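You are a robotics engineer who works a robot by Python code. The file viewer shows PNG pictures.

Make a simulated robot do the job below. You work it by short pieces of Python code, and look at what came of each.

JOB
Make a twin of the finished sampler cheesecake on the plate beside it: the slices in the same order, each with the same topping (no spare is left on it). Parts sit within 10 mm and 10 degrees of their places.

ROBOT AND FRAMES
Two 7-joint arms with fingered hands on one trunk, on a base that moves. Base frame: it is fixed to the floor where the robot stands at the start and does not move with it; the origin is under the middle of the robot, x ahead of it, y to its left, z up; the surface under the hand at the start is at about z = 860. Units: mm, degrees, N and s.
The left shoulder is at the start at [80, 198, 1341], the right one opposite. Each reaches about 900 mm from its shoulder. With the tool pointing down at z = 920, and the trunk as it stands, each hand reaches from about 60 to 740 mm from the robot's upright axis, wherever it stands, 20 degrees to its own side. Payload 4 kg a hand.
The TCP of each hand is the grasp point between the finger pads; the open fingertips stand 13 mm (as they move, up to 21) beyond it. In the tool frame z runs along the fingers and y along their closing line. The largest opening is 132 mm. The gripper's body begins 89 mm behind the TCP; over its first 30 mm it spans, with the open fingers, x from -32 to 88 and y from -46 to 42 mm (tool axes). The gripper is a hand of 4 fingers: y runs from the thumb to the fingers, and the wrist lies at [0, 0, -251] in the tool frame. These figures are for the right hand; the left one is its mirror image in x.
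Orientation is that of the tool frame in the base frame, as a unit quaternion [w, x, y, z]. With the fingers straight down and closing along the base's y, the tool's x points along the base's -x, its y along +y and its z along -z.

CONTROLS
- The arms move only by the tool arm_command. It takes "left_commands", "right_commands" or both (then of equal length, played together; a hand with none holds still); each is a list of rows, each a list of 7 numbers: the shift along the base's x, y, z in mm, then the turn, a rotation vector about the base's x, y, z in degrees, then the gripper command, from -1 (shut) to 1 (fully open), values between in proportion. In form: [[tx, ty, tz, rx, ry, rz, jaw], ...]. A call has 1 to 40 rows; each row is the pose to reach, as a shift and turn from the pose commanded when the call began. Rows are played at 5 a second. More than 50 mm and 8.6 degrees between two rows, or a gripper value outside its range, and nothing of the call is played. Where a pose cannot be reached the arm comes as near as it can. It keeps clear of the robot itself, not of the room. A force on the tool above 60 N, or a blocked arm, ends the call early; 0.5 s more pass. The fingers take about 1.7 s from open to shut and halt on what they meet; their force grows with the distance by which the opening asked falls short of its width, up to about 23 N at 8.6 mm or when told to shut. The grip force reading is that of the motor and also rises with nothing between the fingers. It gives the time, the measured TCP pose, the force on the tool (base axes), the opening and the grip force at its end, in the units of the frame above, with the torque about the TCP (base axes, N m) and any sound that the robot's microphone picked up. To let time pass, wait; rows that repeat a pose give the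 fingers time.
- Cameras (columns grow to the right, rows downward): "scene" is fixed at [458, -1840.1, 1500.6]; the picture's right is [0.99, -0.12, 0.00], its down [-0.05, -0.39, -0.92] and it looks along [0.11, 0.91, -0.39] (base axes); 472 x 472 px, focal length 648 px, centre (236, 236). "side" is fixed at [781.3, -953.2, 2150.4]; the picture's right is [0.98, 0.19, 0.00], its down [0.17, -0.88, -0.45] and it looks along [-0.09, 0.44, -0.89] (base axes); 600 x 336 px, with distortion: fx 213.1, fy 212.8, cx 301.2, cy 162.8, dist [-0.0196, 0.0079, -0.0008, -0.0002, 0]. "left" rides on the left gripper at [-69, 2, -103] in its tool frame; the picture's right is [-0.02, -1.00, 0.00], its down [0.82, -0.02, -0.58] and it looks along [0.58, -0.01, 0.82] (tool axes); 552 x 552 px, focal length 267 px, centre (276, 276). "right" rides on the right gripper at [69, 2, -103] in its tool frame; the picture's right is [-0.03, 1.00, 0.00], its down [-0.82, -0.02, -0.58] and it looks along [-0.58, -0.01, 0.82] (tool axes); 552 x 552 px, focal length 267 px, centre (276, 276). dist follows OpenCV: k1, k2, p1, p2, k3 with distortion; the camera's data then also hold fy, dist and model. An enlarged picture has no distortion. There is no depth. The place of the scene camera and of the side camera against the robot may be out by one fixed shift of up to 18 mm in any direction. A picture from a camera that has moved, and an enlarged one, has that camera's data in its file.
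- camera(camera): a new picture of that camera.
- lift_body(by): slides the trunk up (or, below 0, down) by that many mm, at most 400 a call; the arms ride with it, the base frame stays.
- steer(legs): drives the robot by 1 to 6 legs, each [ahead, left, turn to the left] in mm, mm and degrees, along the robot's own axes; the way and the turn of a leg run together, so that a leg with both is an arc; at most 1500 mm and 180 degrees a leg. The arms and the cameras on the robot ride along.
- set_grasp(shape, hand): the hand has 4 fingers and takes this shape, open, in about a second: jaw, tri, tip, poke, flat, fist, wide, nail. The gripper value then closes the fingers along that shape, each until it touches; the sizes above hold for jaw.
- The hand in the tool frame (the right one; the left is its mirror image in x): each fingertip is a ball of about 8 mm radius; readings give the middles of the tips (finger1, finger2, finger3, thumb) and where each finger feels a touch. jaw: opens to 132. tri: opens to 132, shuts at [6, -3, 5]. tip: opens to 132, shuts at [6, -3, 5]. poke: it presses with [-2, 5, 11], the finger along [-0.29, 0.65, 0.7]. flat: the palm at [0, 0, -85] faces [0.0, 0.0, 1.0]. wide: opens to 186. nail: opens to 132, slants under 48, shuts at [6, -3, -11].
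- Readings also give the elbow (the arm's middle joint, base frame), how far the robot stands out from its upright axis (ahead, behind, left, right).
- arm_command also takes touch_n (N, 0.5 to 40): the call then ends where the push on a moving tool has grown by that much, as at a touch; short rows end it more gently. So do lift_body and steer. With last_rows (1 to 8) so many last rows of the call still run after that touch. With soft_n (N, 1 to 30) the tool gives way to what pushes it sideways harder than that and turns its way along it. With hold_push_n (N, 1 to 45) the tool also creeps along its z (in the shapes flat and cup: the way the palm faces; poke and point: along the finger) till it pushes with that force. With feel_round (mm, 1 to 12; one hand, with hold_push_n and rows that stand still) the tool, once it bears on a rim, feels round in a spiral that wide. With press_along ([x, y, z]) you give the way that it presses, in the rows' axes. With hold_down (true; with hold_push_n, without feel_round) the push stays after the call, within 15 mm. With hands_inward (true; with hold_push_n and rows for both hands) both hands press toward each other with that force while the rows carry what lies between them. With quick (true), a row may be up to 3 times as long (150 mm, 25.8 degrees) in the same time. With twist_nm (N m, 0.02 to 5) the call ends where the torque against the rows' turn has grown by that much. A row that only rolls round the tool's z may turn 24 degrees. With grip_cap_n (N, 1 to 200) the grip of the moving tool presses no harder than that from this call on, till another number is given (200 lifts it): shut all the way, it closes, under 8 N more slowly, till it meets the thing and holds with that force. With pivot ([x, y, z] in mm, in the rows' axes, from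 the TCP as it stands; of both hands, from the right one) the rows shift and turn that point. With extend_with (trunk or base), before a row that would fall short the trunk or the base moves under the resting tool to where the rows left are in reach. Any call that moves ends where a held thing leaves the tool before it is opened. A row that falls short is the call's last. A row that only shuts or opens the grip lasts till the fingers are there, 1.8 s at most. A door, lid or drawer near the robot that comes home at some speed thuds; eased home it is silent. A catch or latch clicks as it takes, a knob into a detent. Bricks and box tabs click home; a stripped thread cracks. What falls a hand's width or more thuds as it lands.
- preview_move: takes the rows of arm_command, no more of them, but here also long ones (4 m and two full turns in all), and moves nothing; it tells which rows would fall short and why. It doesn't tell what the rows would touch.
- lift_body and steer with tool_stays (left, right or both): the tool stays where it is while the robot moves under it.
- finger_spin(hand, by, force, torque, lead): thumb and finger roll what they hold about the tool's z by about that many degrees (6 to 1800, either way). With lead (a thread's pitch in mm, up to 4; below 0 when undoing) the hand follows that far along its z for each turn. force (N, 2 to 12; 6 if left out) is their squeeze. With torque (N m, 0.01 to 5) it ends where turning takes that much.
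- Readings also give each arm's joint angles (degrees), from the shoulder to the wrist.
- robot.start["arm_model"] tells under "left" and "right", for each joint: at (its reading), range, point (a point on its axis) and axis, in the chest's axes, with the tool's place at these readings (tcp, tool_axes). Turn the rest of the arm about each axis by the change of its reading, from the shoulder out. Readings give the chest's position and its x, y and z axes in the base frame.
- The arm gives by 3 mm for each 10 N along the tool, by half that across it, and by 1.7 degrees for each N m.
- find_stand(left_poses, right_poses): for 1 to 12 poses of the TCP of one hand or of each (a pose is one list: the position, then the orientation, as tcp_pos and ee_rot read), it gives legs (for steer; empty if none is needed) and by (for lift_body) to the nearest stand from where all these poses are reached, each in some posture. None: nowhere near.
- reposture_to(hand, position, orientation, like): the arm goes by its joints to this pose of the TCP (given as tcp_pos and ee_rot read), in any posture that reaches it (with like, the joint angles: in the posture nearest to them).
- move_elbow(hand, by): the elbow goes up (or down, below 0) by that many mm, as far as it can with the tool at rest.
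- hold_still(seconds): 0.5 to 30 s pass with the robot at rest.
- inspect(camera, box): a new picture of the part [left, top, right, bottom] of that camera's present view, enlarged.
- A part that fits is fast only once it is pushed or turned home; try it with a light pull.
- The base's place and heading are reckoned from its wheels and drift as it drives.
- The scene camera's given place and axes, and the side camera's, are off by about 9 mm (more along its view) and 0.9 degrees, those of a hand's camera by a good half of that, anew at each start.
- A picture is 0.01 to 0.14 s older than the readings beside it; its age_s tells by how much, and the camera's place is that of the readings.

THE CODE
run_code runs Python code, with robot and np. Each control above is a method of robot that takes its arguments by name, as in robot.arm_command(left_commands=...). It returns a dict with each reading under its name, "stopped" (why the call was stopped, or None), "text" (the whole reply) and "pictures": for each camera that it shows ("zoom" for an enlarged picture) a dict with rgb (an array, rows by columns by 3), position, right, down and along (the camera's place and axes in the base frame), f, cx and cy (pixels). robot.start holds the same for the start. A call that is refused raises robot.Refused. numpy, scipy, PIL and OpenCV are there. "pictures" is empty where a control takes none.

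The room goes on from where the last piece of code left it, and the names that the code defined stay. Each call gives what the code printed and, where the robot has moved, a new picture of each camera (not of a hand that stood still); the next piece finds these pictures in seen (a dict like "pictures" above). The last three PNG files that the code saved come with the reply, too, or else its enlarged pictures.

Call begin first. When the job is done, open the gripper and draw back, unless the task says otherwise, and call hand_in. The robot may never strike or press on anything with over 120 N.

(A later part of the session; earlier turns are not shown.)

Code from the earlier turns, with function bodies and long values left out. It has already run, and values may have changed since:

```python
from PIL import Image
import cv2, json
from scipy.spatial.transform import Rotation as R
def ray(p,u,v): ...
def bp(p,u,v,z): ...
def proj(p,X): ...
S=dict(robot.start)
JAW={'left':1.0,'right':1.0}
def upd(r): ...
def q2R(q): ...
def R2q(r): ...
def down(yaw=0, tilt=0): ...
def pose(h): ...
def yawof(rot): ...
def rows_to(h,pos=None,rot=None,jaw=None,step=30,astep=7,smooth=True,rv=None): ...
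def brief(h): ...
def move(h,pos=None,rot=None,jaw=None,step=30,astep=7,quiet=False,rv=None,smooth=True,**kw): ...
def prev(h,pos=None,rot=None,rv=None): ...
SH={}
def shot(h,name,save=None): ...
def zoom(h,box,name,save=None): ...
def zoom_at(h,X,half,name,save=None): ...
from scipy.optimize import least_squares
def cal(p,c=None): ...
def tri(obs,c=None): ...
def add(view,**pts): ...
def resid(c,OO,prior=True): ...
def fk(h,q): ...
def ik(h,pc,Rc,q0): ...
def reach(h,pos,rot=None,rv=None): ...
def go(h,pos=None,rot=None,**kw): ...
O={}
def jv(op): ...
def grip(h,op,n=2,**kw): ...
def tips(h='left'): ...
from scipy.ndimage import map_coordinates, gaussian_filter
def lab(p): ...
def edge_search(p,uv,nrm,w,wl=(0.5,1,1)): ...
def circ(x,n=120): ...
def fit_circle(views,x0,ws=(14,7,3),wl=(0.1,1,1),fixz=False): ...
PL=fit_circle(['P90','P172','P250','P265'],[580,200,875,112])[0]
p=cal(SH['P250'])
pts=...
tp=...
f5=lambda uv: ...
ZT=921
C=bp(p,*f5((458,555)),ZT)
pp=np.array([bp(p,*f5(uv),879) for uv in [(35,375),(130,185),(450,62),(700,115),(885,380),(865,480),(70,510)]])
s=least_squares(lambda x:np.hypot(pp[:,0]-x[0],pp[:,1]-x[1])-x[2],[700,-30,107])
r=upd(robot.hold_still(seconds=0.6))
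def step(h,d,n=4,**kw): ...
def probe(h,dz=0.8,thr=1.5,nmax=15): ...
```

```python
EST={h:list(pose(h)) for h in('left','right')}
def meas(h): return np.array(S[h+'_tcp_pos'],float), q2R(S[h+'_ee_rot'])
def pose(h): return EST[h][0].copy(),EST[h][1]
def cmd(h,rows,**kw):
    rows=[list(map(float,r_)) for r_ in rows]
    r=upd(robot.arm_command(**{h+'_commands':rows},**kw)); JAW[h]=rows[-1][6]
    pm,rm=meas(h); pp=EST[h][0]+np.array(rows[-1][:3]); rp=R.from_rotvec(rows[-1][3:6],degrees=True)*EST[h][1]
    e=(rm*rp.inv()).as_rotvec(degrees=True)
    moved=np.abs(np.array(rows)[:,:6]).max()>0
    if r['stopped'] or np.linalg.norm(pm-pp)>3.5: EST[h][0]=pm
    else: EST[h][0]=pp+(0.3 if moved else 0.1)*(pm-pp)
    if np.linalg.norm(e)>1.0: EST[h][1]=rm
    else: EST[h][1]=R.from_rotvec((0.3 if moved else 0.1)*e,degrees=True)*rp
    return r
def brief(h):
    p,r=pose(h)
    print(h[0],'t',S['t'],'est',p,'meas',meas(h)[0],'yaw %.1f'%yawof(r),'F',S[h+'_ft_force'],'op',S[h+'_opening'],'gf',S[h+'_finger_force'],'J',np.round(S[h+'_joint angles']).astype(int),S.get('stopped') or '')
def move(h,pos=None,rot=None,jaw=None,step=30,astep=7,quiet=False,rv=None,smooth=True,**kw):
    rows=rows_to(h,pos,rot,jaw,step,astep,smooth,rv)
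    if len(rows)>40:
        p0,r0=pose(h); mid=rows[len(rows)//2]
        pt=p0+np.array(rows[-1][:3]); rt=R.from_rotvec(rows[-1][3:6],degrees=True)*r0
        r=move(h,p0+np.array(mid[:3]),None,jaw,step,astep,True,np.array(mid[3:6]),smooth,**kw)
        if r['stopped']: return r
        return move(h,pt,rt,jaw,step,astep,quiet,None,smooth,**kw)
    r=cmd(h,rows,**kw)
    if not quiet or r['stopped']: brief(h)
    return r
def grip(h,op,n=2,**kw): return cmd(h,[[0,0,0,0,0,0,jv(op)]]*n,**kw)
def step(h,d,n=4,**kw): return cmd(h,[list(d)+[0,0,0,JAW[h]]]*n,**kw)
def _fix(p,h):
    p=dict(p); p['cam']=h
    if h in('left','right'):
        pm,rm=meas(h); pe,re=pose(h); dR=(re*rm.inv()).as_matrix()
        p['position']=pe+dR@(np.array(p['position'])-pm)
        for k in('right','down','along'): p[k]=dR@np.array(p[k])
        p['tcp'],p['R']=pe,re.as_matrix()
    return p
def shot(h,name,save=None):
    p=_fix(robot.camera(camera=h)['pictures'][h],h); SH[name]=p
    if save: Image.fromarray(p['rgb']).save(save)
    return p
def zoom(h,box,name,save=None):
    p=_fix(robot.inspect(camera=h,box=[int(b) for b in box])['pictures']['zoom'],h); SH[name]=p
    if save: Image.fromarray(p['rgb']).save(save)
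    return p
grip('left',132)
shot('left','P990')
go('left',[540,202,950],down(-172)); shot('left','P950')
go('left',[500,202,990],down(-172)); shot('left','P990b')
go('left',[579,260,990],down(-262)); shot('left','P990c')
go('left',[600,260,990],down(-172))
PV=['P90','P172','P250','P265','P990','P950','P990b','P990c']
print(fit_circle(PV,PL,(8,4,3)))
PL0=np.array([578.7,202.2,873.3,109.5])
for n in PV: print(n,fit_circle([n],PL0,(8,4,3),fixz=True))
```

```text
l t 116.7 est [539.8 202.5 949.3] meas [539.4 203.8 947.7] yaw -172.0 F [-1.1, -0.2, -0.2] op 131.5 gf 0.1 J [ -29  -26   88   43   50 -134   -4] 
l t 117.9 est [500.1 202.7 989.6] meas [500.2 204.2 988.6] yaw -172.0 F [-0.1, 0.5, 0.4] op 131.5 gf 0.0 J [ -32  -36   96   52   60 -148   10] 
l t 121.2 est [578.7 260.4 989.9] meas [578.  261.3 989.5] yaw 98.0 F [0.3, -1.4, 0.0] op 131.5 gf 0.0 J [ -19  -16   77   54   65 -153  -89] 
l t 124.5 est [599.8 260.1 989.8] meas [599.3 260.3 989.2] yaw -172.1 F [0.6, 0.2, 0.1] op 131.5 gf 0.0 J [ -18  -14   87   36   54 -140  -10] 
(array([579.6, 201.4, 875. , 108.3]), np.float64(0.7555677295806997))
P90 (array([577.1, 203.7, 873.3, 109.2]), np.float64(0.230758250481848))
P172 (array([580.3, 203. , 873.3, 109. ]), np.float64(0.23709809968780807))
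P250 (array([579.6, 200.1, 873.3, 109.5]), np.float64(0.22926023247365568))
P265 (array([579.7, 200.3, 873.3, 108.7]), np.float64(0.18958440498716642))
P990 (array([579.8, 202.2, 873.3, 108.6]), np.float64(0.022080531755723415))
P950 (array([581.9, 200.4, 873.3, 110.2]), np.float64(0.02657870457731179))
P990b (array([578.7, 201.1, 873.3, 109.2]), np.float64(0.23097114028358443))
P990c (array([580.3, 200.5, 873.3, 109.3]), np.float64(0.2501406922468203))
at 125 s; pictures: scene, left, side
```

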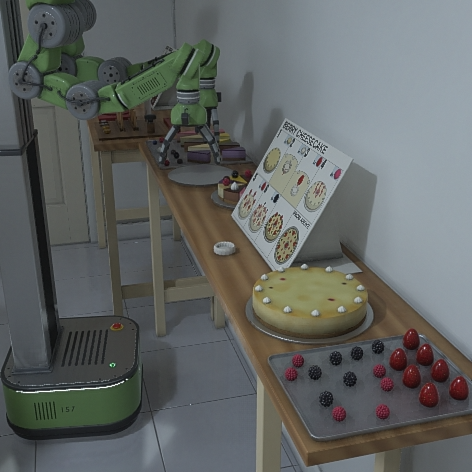

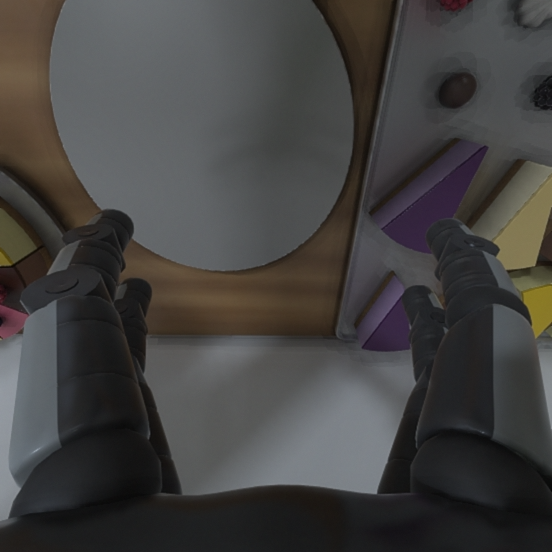

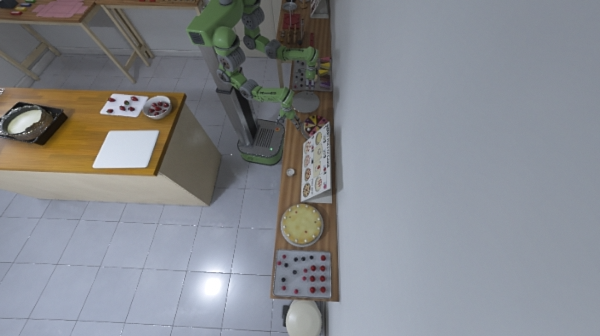

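```python
PC=np.array([579.5,201.5]); ZP=873.5
RW=85.0
def wedge(x,y,phi,z,Rw=None,n=12):
    Rw=RW if Rw is None else Rw
    h=np.radians(18); r=np.linspace(12,Rw-4,n); a=np.radians(np.linspace(-15,15,n))
    pts=np.r_[np.c_[r*np.cos(h),r*np.sin(h)],np.c_[r*np.cos(h),-r*np.sin(h)],np.c_[Rw*np.cos(a),Rw*np.sin(a)]]
    tg=np.r_[np.tile([np.cos(h),np.sin(h)],(n,1)),np.tile([np.cos(h),-np.sin(h)],(n,1)),np.c_[-np.sin(a),np.cos(a)]]
    c,s_=np.cos(np.radians(phi)),np.sin(np.radians(phi)); M=np.array([[c,s_],[-s_,c]])
    return np.c_[pts@M+[x,y],np.full(len(pts),z)],np.c_[tg@M,np.zeros(len(pts))]
def fit_wedge(views,x0,z,wmm=(4,2.5,1.5),free=False,mask=None,wl=(0.7,1,1)):
    x=np.array(list(x0)+[z,RW],float); x00=x.copy()
    for w in wmm:
        D=[]
        for n in views:
            p=cal(SH[n]); X,T=wedge(*x); uv=proj(p,X); t=proj(p,X+T)-uv; sc=p['f']/np.mean((X-p['position'])@p['along'])
            t/=np.linalg.norm(t,axis=1)[:,None]; nr=np.c_[t[:,1],-t[:,0]]
            e,g=edge_search(SH[n],uv,nr,max(w*sc,1.5),wl); m=g>0.8
            if mask is not None: m&=mask
            D.append((p,e,nr,m,sc))
        def f(y):
            k=0.01 if free else 100
            return np.concatenate([((proj(p,wedge(*y)[0])-e)*nr).sum(1)[m]/sc for p,e,nr,m,sc in D]+[(y[3:]-x00[3:])*k])
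        s=least_squares(f,x,loss='cauchy',f_scale=0.5); x=s.x
    return (x if free else x[:3]),float(np.median(np.abs(s.fun)))
def outline(x,y,phi,z):
    a=np.radians(np.linspace(-18,18,9)+phi)
    return np.c_[np.r_[x,x+RW*np.cos(a),x],np.r_[y,y+RW*np.sin(a),y],np.full(11,z)]
def draw(name,curves,save,scale=2,box=None):
    p=cal(SH[name]); im=cv2.resize(np.clip(255*(p['rgb']/255.)**0.75,0,255).astype(np.uint8),None,fx=scale,fy=scale,interpolation=cv2.INTER_CUBIC)
    for c in curves:
        cv2.polylines(im,[np.round((proj(p,c)*scale-.5)*16).astype(np.int32)],False,(0,255,255),1,cv2.LINE_AA,4)
    if box: im=im[int(box[1]*scale):int(box[3]*scale),int(box[0]*scale):int(box[2]*scale)]
    if save: Image.fromarray(im).save(save)
    return im
def from_pts(t,a,b):
    t,a,b=map(np.array,(t,a,b)); m=(a+b)/2; d=(m-t)/np.linalg.norm(m-t); ap=m-d*RW*np.cos(np.radians(18))
    return [ap[0],ap[1],np.degrees(np.arctan2(d[1],d[0]))]
SL={}
for k in('n1','n2','n3','n4','f3','f4'): SL[k]=from_pts(*[tri(O[k+c])[:2] for c in 'tab'])
pz=cal(SH['Az']); b2=lambda p,u,v:bp(p,u,v,904)[:2]
SL['f2']=from_pts(b2(pz,176,326),b2(pz,151,409),b2(pz,220,410))
pb=cal(SH['B']); SL['f1']=from_pts(b2(pb,184,102),b2(pb,60,76),b2(pb,98,155))
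SL['n5']=list(np.array(SL['n4'])+[-11,71,0]); SL['f5']=list(np.array(SL['f4'])+[-11,71,0])
for k in SL: print(k,np.array(SL[k]),fit_wedge(['Az','B','D'],SL[k],904,free=True))
draw('Az',[outline(*SL[k],904) for k in SL],'a.png');draw('B',[outline(*SL[k],904) for k in SL],'b.png');
```

```text
n1 [535.2 390.4 -14.5] (array([536.7, 391.3, -14.9, 905.6,  83.4]), 0.18393583055127546)
n2 [541.1 445.3   9.4] (array([541. , 445.7,   9.1, 906.3,  84.3]), 0.18875670067940886)
n3 [529.7 517.1   9.3] (array([529.7, 517.8,   8.8, 905.3,  84.2]), 0.32292983933172104)
n4 [518.3 589.1   8.4] (array([518.3, 589.3,   9. , 905.7,  84.5]), 0.21550080080101142)
f3 [ 710.  549. -158.] (array([ 708.7,  548.6, -157.9,  905.9,   84.5]), 0.11230078843685892)
f4 [621.9 605.3   8.6] (array([621.4, 605. ,   8.9, 905.6,  86. ]), 0.13048418010563317)
f2 [645.2 464.8   7.4] (array([646.2, 462.3,   8.9, 905.4,  83.8]), 0.15759727239283733)
f1 [656.8 390.7   9. ] (array([657.3, 390.9,   8.9, 906.1,  83.7]), 0.16649211306356745)
n5 [507.3 660.1   8.4] (array([504.9, 660.1,   9.3, 905.1,  86.9]), 0.17331046135952935)
f5 [610.9 676.3   8.6] (array([608.9, 676.2,   8.9, 905.6,  87.1]), 0.13696232631881827)
at 125 s; pictures: a.png, b.png
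```

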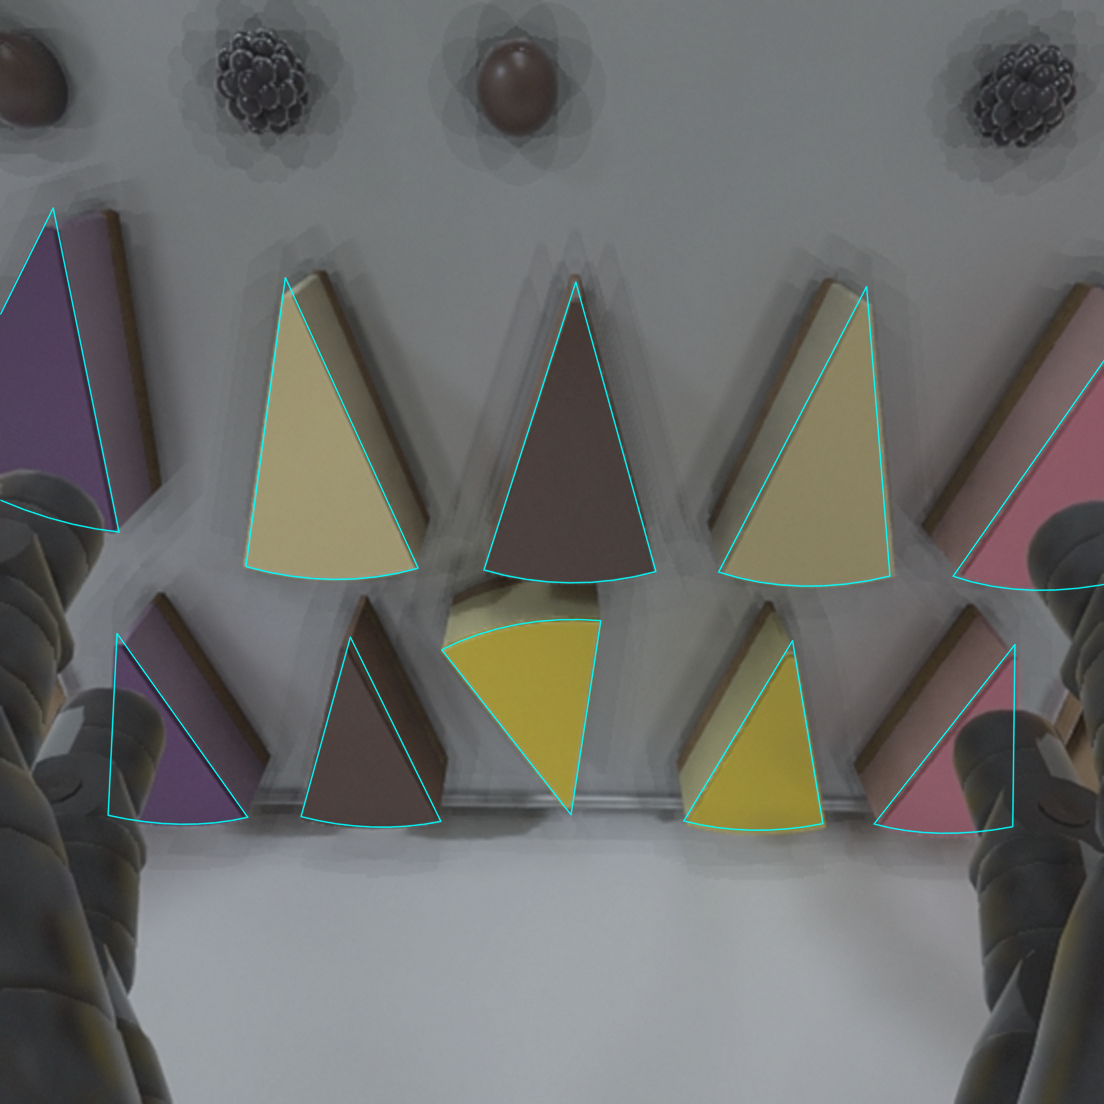

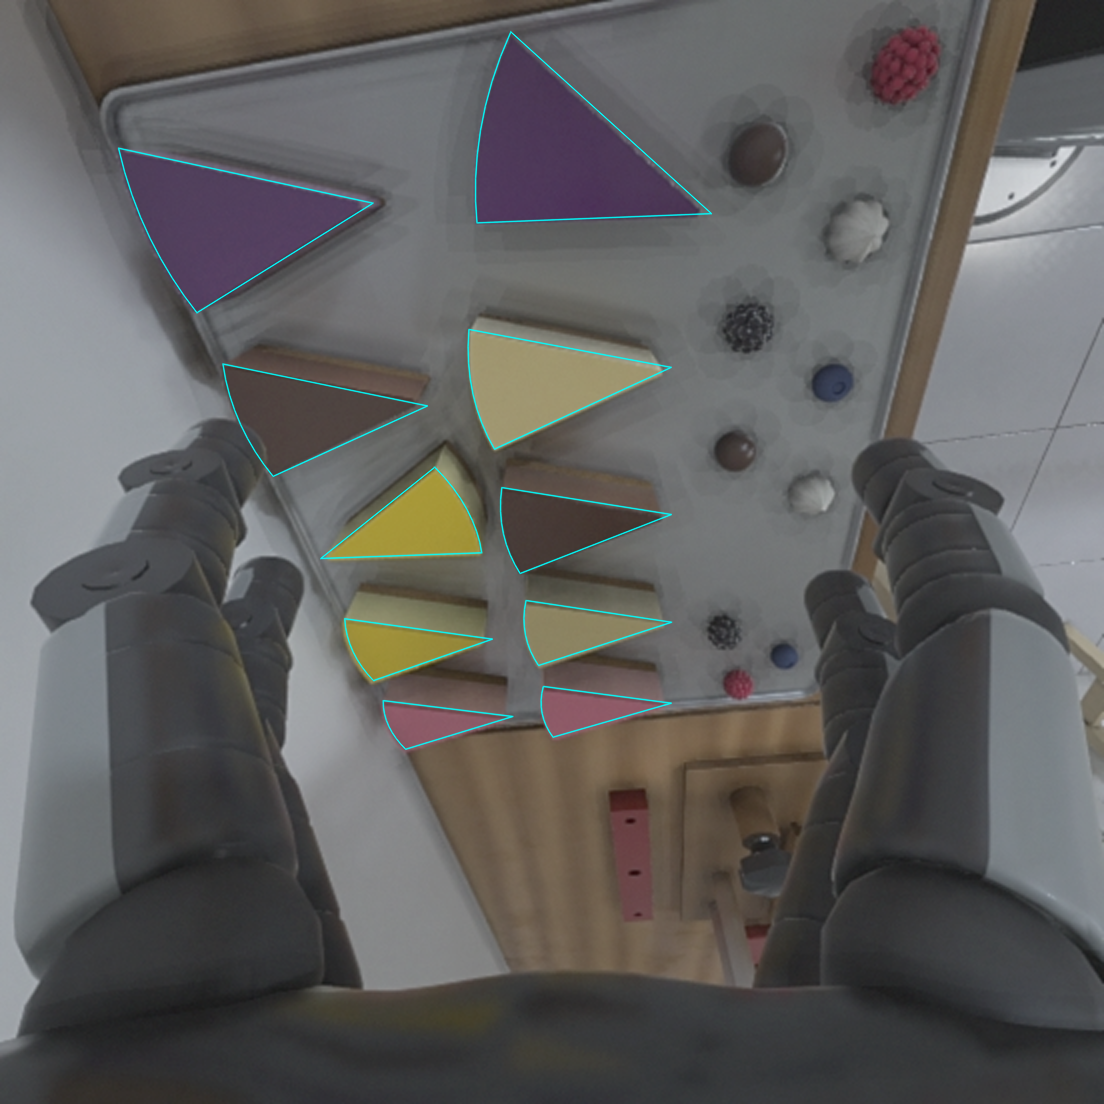

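```python
for k in SL: SL[k]=list(fit_wedge(['Az','B','D'],SL[k],905.5,free=True)[0][:3])
RW=84.3; ZS=905.0
pz=cal(SH['Az'])
for t,b in(((146,149),(161,136)),((432,153),(417,140)),((207,285),(215,262)),((26,114),(55,105))):
    X=bp(pz,*t,905.5); o,d=ray(pz,*b); k=((X-o)[:2]@d[:2])/(d[:2]@d[:2]); print('bottom z',(o+k*d))
u_=lambda phi:np.array([np.cos(np.radians(phi)),np.sin(np.radians(phi))])
YAW={'left':-172.}
def cur_yaw(h='left'):
    y=yawof(pose(h)[1]); return y+360*np.round((YAW[h]-y)/360)
def goy(pos,yaw,h='left',tilt=0,**kw):
    # yaw is unwrapped; turns the long way where needed
    y0=cur_yaw(h)
    if abs(yaw-y0)>150:
        p0=pose(h)[0]; go(h,(p0+np.array(pos))/2,down((y0+yaw)/2,tilt),**dict(kw,quiet=True)); YAW[h]=(y0+yaw)/2
    r=go(h,pos,down(yaw,tilt),**kw); YAW[h]=yaw; return r
def hover(k,rf=60,z=955,op=50,yawoff=-180,tilt=0):
    x,y,phi=SL[k]; yaw=phi+yawoff
    if yaw<-320: yaw+=360
    g=np.array([x,y])+(rf+18)*u_(phi)
    goy([*g,max(z,pose('left')[0][2])],yaw,jaw=jv(op)); 
    if pose('left')[0][2]>z+2: goy([*g,z],yaw)
    p=shot('left','H'); f,e=fit_wedge(['H'],SL[k],ZS); print(k,'was',np.array(SL[k]),'now',f,e)
    draw('H',[outline(*f,ZS)],'a.png',2,[100,0,452,352]); return f
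f=hover('n1')
```

```text
bottom z [544.9 446.9 871.3]
bottom z [521.6 590.  874.6]
bottom z [616.8 484.  871.8]
bottom z [538.8 390.  872.9]
l t 126.2 est [612.1 371.4 989.6] meas [612.1 371.7 989.2] yaw 165.2 F [-0.5, -0.1, -0.6] op 54.3 gf 0.1 J [  -3  -16   84   44   58 -145  -44] 
l t 127.6 est [612.6 371.  955.1] meas [613.7 370.2 955.4] yaw 165.2 F [0.1, 0.8, -0.2] op 50.8 gf 0.0 J [  -3  -16   77   47   53 -139  -49] 
n1 was [536.7 391.3 -14.9] now [535.9 390.8 -15. ] 0.09368682018102448
at 128 s; pictures: scene, left, side, a.png
```

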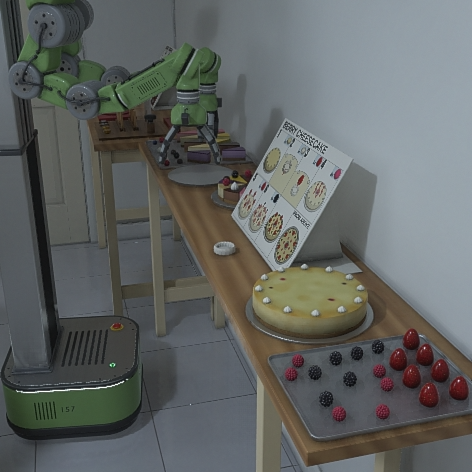

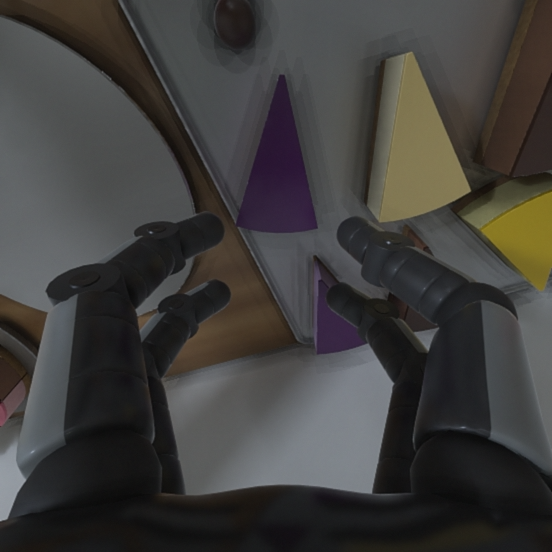

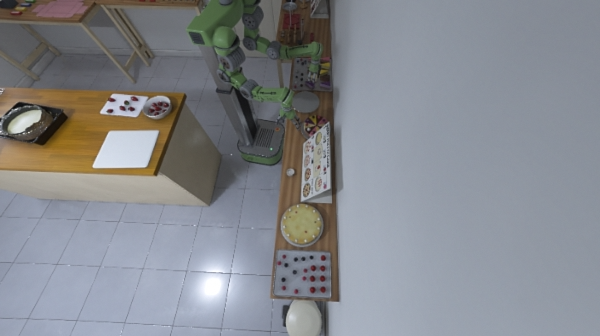

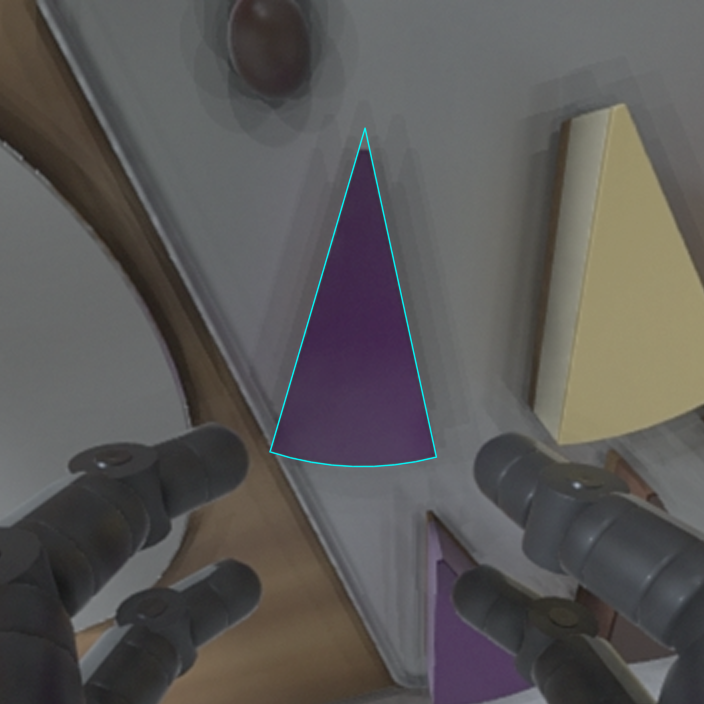

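```python
pz=cal(SH['H'])
for t,b in(((406,53),(381,61.5)),((380.5,222),(365,201))):
    X=bp(pz,*t,905); o,d=ray(pz,*b); k=((X-o)[:2]@d[:2])/(d[:2]@d[:2]); print('bottom z',X,(o+k*d))
SL['n1']=list(f)
def descend(k,rf=60,z=900,yawoff=-180):
    x,y,phi=SL[k]; yaw=phi+yawoff; yaw+=360*np.round((cur_yaw()-yaw)/360)
    g=np.array([x,y])+(rf+18)*u_(phi)
    goy([*g,925],yaw,quiet=True)
    r=goy([*g,z],yaw,step=4,touch_n=3.0)
    p=shot('left','H2'); f,e=fit_wedge(['H2'],SL[k],ZS); print(k,'was',np.array(SL[k]),'now',f,e)
    draw('H2',[outline(*f,ZS)],'a.png',2,[100,0,452,352]); return f
f=descend('n1')
zoom_at('right',pose('left')[0],45,'o1','b.png');
```

```text
bottom z [544.7 445.  905. ] [545.4 444.9 869.9]
bottom z [624.4 433.2 905. ] [624.2 433.5 868.1]
l t 131.0 est [611.1 370.6 900. ] meas [610.7 370.7 900.1] yaw 165.0 F [0.6, 0.2, -1.0] op 50.8 gf 0.0 J [  -3  -14   67   51   47 -130  -55] 
n1 was [535.9 390.8 -15. ] now [536.5 389.5 -14.7] 0.43693877712486145
at 131 s; pictures: scene, left, side, a.png, b.png
```

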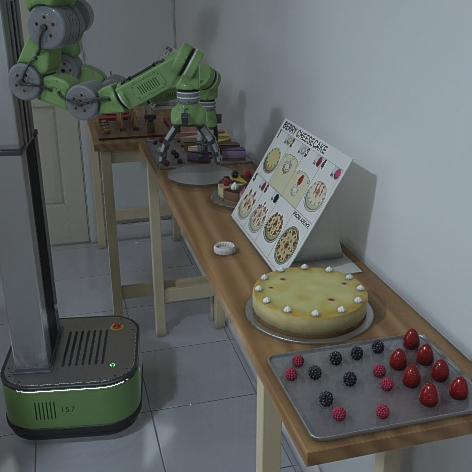

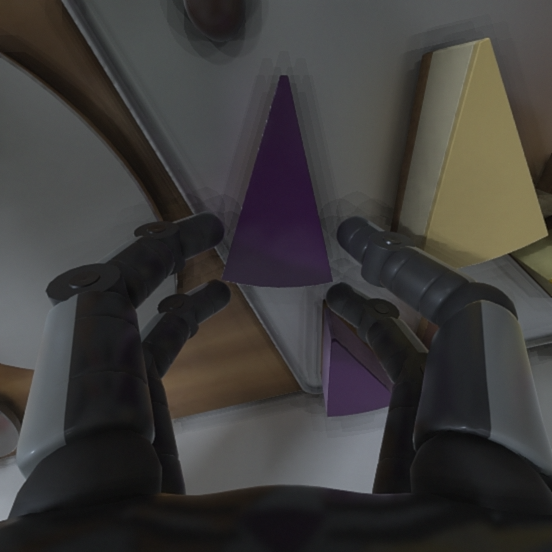

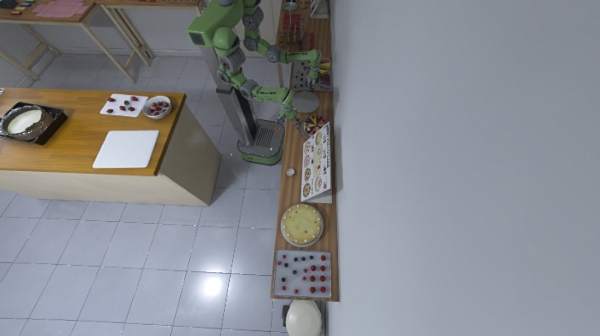

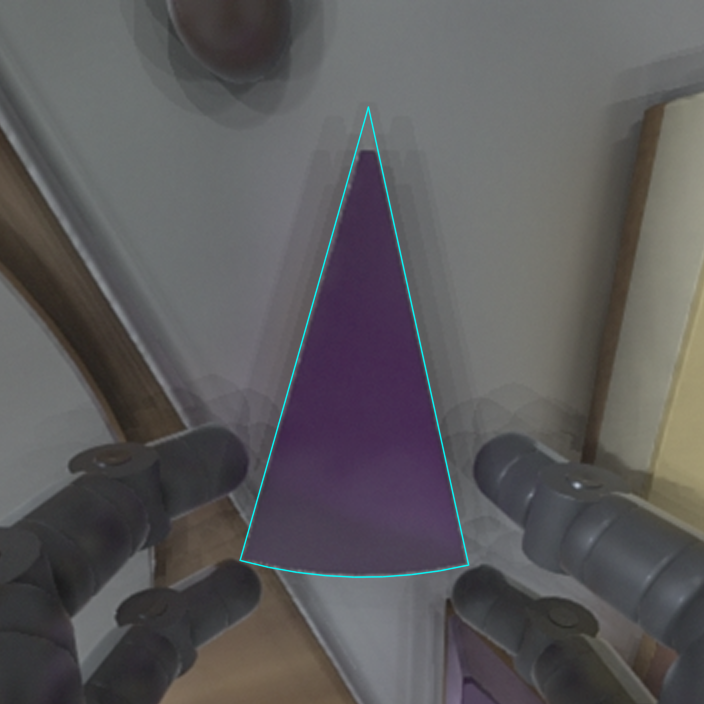

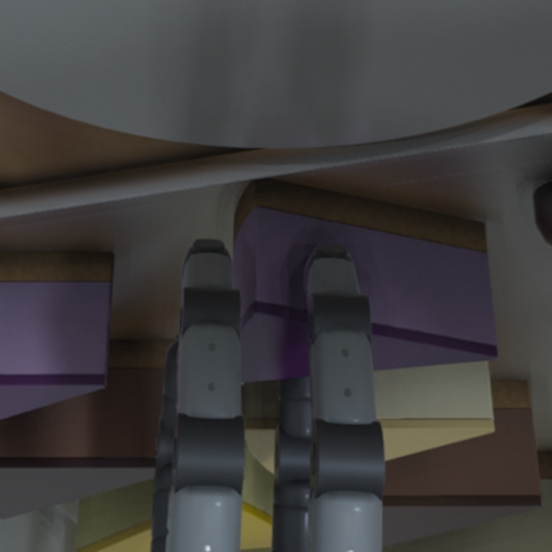

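```python
print(fit_wedge(['H','H2'],SL['n1'],903,free=True))
r=grip('left',0,n=3,grip_cap_n=6); tips(); print([ (k,v) for k,v in r.items() if 'left' in k and k not in('left_fingertips',)])
shot('left','G')
p0=pose('left')[0]
go('left',p0+[0,0,12],step=3); tips()
r=upd(robot.hold_still(seconds=1.0)); print(r['left_mean force'],r['left_torque'])
shot('left','G2')
Image.fromarray(np.hstack([draw(n,[],None,2,[150,30,410,330]) for n in('G','G2')])).save('a.png')
zoom_at('right',pose('left')[0],45,'o1','b.png');
```

```text
(array([536.7, 390.2, -14.9, 905.9,  82.8]), 0.09997593088584246)
jaw open 31.4 gf 0.1 [[-17.9, 28.7, 4.5], [17.6, 16.2, 5.1], [17.4, -15.4, 4.8], [-17.8, -27.3, 5.0]] {'left_touch': [[-19.0, 16.9, 13.5], None, [17.3, -17.3, 13.6], [-20.5, -19.5, 14.8]]}
[('left_tcp_pos', [610.7, 370.6, 900.2]), ('left_ee_rot', [0.001, 0.991, -0.132, 0.0]), ('left_ft_force', [-0.1, 0.3, 0.3]), ('left_mean force', [-0.11, -0.24, 0.09]), ('left_torque', [0.02, 0.02, 0.01]), ('left_opening', 31.4), ('left_finger_force', 0.1), ('left_shape', 'jaw'), ('left_joint angles', [-3.1, -14.3, 66.8, 51.0, 47.2, -130.1, -55.1]), ('left_elbow', [305.7, 389.0, 1114.8]), ("left joints allow a turn about the tool's z of", [130.0, -230.0]), ('trunk travel left (down, up)', [-762.0, 78.0])]
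l t 134.4 est [610.9 370.8 912.1] meas [610.7 371.1 912.2] yaw 164.9 F [-0.7, 0.4, 1.3] op 21.2 gf 2.9 J [  -3  -15   69   50   49 -132  -54] 
jaw open 21.2 gf 2.9 [[-18.2, 22.0, 4.0], [18.3, 6.8, 5.8], [18.2, -5.8, 5.5], [-17.0, -23.2, 4.3]] {'left_touch': [[-17.6, 19.8, 10.4], None, None, [-17.5, -18.9, 9.9]]}
[-0.79, -0.55, 1.54] [-0.02, 0.03, 0.01]
at 135 s; pictures: scene, left, side, a.png, b.png
```

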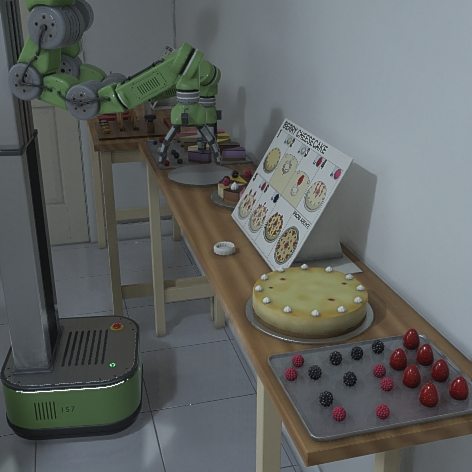

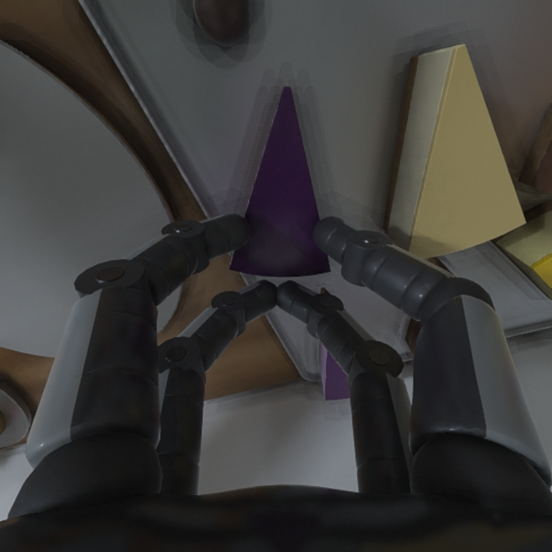

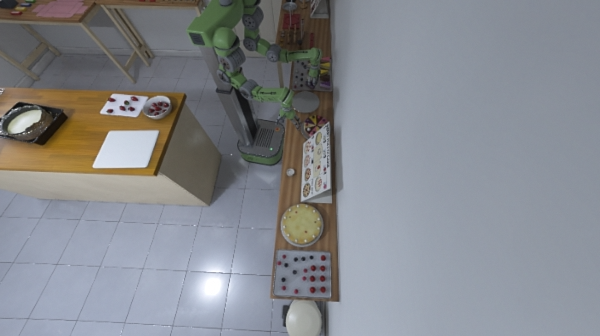

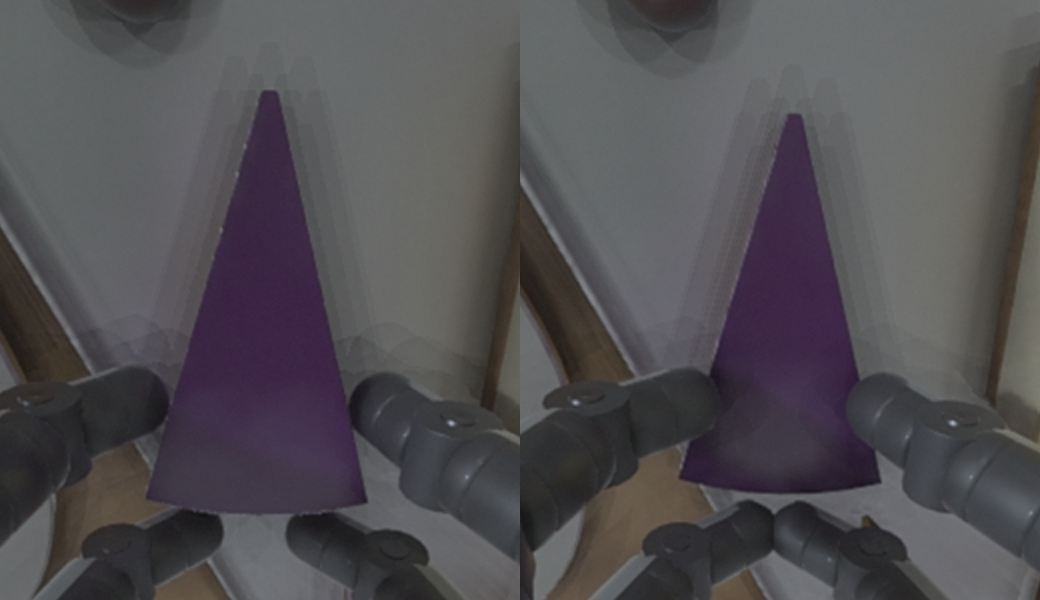

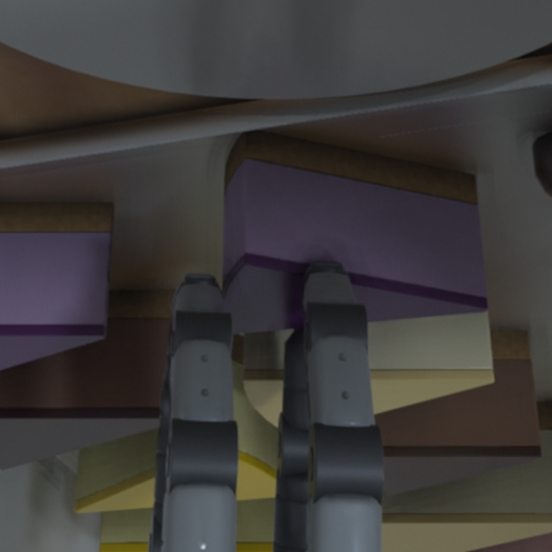

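```python
grip('left',50,n=4); tips()
shot('left','H2'); f,e=fit_wedge(['H2'],SL['n1'],904); print(f,e); SL['n1']=list(f)
f=descend('n1',z=898)
for i in range(5):
    r=grip('left',0,n=3,grip_cap_n=8); print(S['t'],end=' '); print(S['left_opening'],S['left_finger_force'],S['left_fingertips'],r.get('left_touch'),r['left_mean force'])
shot('left','G')
draw('G',[],'a.png',2,[150,30,410,330]);
zoom_at('right',pose('left')[0],45,'o1','b.png');
```

```text
jaw open 50.1 gf 0.0 [[-18.7, 32.9, 5.2], [17.8, 32.1, 4.3], [17.3, -33.5, 6.1], [-18.9, -32.8, 4.7]] {'left_touch': [[-17.0, 17.2, 11.0], None, None, [-18.2, -18.5, 10.9]]}
[539.5 389.2 -14.8] 0.20328048737768306
l t 139.7 est [614.9 369.2 898.3] meas [614.7 369.1 898.9] yaw 165.2 F [0.5, -0.1, 0.9] op 50.3 gf 0.1 J [  -3  -13   66   50   47 -129  -55] 
n1 was [539.5 389.2 -14.8] now [540.6 389.4 -15.1] 0.0801582523239566
141.4 26.3 0.1 [[-18.4, 29.0, 5.8], [17.8, 12.0, 5.1], [17.6, -9.1, 6.5], [-18.1, -27.7, 6.1]] [None, None, None, [-16.4, -19.9, 5.1]] [-0.04, 0.36, 0.18]
142.6 21.6 7.7 [[-18.5, 27.7, 4.6], [17.5, 5.9, 5.9], [17.6, -4.3, 4.6], [-18.0, -24.7, 5.5]] [[-16.7, 21.6, 5.2], None, None, [-17.2, -19.7, 4.3]] [-0.28, 0.18, -0.03]
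143.4 22.3 8.1 [[-18.1, 25.6, 4.6], [17.5, 5.9, 5.9], [17.6, -4.3, 4.6], [-18.0, -24.7, 5.5]] [[-16.5, 21.1, 5.9], None, None, [-17.1, -20.0, 5.0]] [-0.13, -0.17, 0.07]
144.1 22.3 7.9 [[-18.1, 25.6, 4.6], [17.5, 5.9, 5.9], [17.6, -4.3, 4.6], [-18.0, -24.7, 5.5]] [[-16.7, 21.1, 5.2], None, None, [-16.8, -19.6, 5.5]] [-0.04, 0.33, 0.14]
144.8 22.3 7.5 [[-18.1, 25.6, 4.6], [17.5, 5.9, 5.9], [17.6, -4.3, 4.6], [-18.0, -24.7, 5.5]] [[-17.3, 20.6, 5.5], None, None, [-16.6, -19.1, 5.0]] [0.02, -0.15, 0.25]
at 145 s; pictures: scene, left, side, a.png, b.png
```

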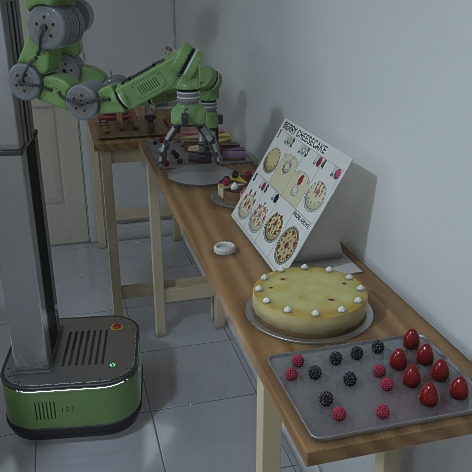

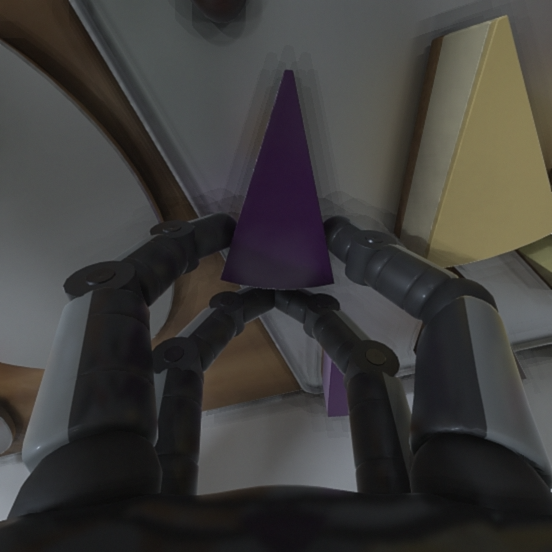

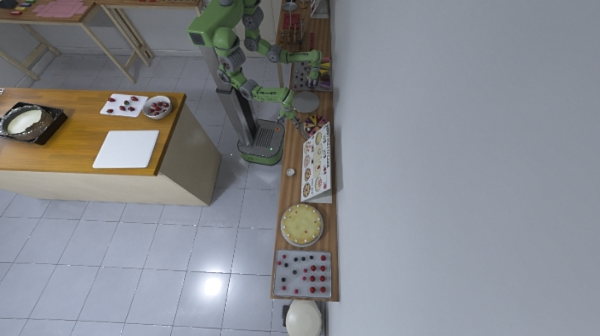

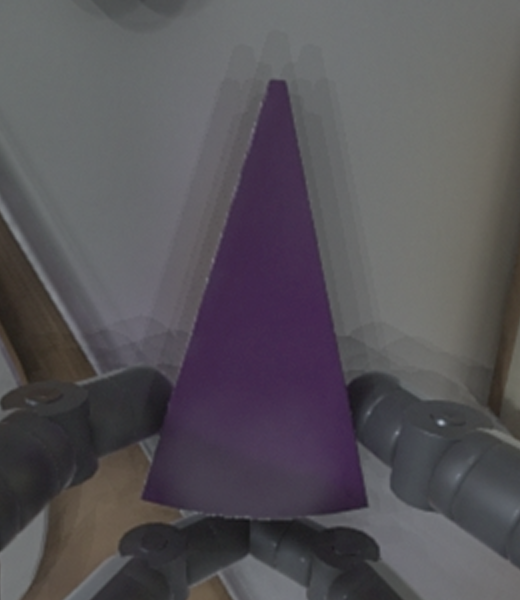

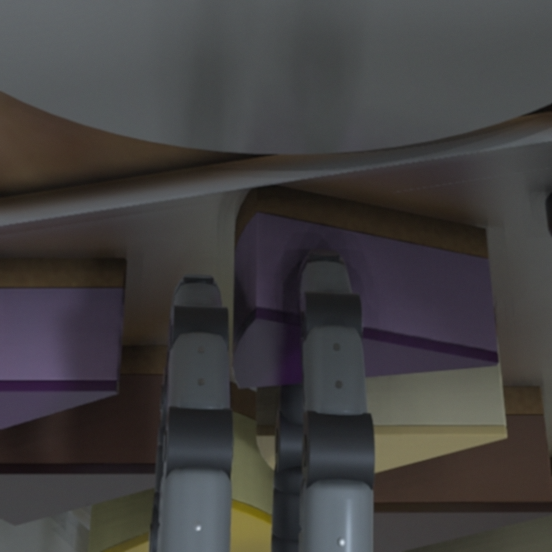

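```python
def fit_held(name,x0,z0):
    # full pose of the top face from one view with known size: x,y,phi,z,pitch
    return fit_wedge([name],x0,z0,free=False)
g0=fit_wedge(['G'],SL['n1'],904);print(g0)
p0=pose('left')[0]
go('left',p0+[0,0,15],step=3); tips()
r=upd(robot.hold_still(seconds=1.5)); print(r['left_mean force'],r['left_torque'])
shot('left','G2');print(fit_wedge(['G2'],SL['n1'],919))
Image.fromarray(np.hstack([draw(n,[],None,2,[150,30,410,330]) for n in('G','G2')])).save('a.png')
zoom_at('right',pose('left')[0],45,'o1','b.png');
```

```text
(array([541.9, 389. , -15.5]), 0.11235929253426674)
l t 146.4 est [614.9 369.1 912.9] meas [615.2 369.4 912.7] yaw 165.3 F [0.5, -0.4, -1.4] op 22.3 gf 8.4 J [  -3  -14   69   49   48 -132  -53] 
jaw open 22.3 gf 8.4 [[-18.1, 25.6, 4.6], [17.5, 5.9, 5.9], [17.6, -4.3, 4.6], [-18.0, -24.7, 5.5]] {'left_touch': [[-16.8, 20.6, 4.8], None, None, [-17.0, -20.3, 5.1]]}
[0.01, 0.05, -0.82] [-0.01, -0.02, -0.01]
(array([541.1, 388.6, -15.5]), 0.11246499845756787)
at 148 s; pictures: scene, left, side, a.png, b.png
```

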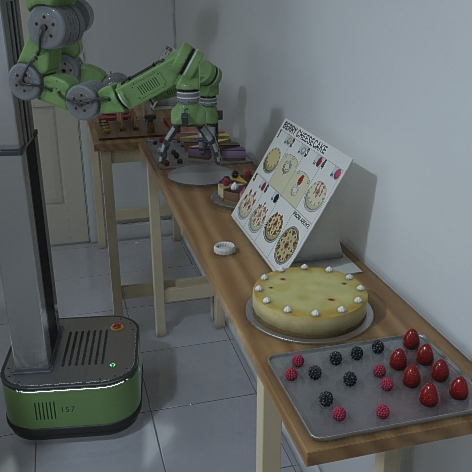

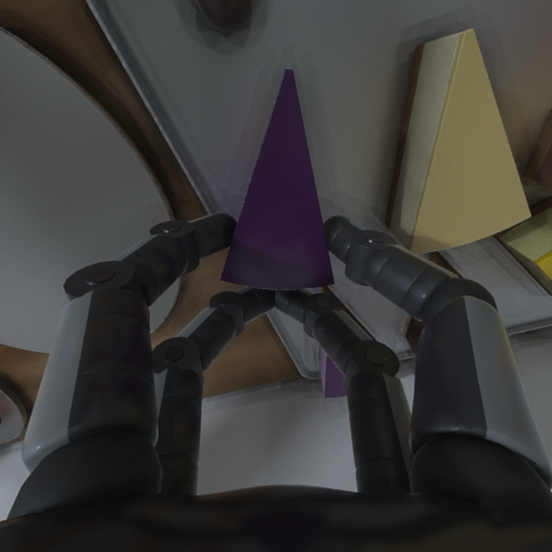

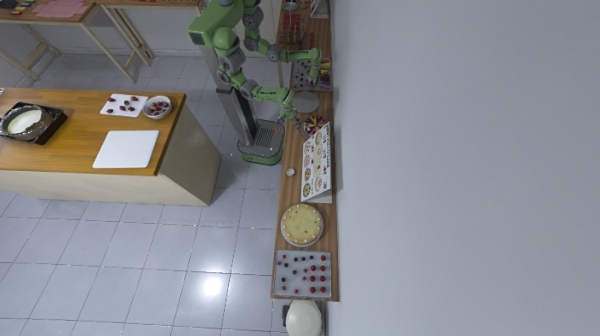

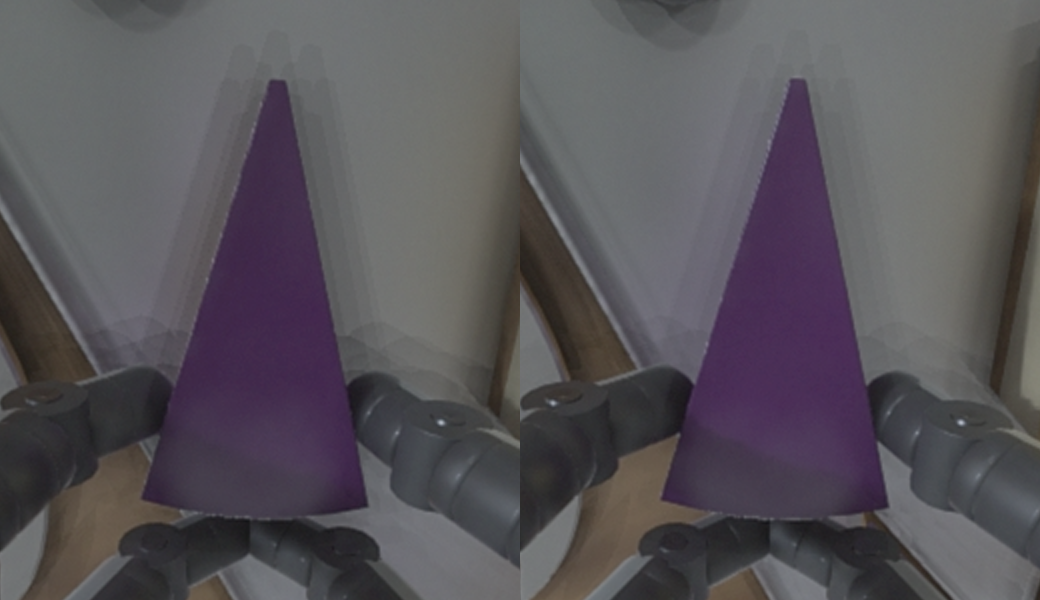

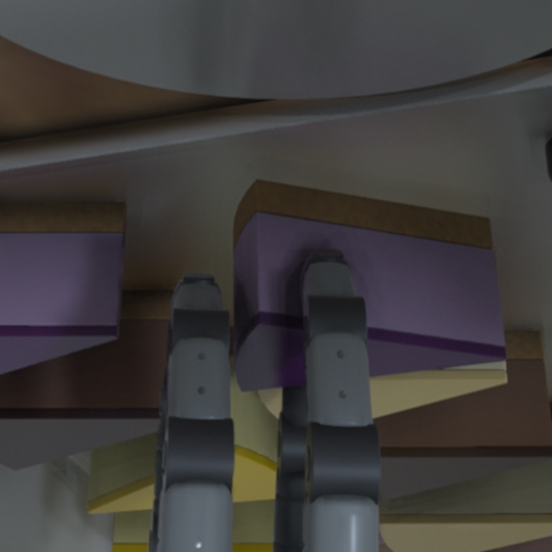

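```python
PHI={k:155.4-36*(k-1) for k in range(1,11)}
def inhand(f):
    p,r=pose('left'); y=cur_yaw()
    d=np.array(f[:2])-p[:2]; c,s_=np.cos(np.radians(-y)),np.sin(np.radians(-y))
    return np.array([c*d[0]-s_*d[1],s_*d[0]+c*d[1],f[2]-y])
def tcp_for(ih,apex,phi,near):
    y=phi-ih[2]; y+=360*np.round((near-y)/360); c,s_=np.cos(np.radians(y)),np.sin(np.radians(y))
    return np.array(apex)-np.array([c*ih[0]-s_*ih[1],s_*ih[0]+c*ih[1]]),y
def held_now(ih):
    p,r=pose('left'); y=cur_yaw(); c,s_=np.cos(np.radians(y)),np.sin(np.radians(y))
    return [p[0]+c*ih[0]-s_*ih[1],p[1]+s_*ih[0]+c*ih[1],y+ih[2]]
IH=inhand(fit_wedge(['G2'],SL['n1'],919)[0]); DZ=904-898.3; print(IH)
p0=pose('left')[0]
goy([p0[0],p0[1],975],cur_yaw(),step=15)
g,y=tcp_for(IH,PC+3.3*u_(PHI[1]),PHI[1],-25); print(g,y)
goy([565,250,975],-110,step=15,astep=5)
if reach('left',[*g,975],down(y)) and reach('left',[*g,905],down(y)):
    goy([*g,975],y,step=15,astep=5)
    goy([*g,925],y,step=10)
    shot('left','T'); f,e=fit_wedge(['T'],held_now(IH),pose('left')[0][2]+DZ); print(f,e,inhand(f))
    draw('T',[outline(*f,pose('left')[0][2]+DZ),circ([*PC,ZP,109.2])],'a.png',1.5)
    zoom_at('right',[*PC,900],75,'o1','b.png');
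```

```text
[ 76.4  -0.2 179.1]
l t 149.6 est [614.8 369.4 974.5] meas [614.6 370.1 973.3] yaw 165.4 F [-0.1, -0.4, -2.0] op 22.3 gf 7.9 J [  -3  -15   81   44   56 -143  -46] 
[506.7 233.8] -23.739970835369206
l t 153.7 est [565.3 250.2 975.1] meas [566.  250.7 975.5] yaw -110.2 F [0.2, -0.4, -1.1] op 22.3 gf 7.8 J [ -21  -24   92   41   55 -142   56] 
[506.7 233.8 975. ] every row is in reach
[506.7 233.8 905. ] every row is in reach
l t 158.2 est [506.6 233.5 975.1] meas [506.4 233.  975.4] yaw -23.8 F [-1.0, -0.6, -1.5] op 22.3 gf 7.9 J [ -27  -38   95   55   58 -146  152] 
l t 160.0 est [506.5 233.4 925.8] meas [506.  232.7 927.5] yaw -23.8 F [0.2, 0.5, -0.2] op 22.3 gf 8.1 J [ -27  -36   85   59   51 -136  145] 
[578.3 202.2 155.9] 0.09553788815036075 [ 78.4   0.4 179.7]
at 160 s; pictures: scene, left, side, a.png, b.png
```

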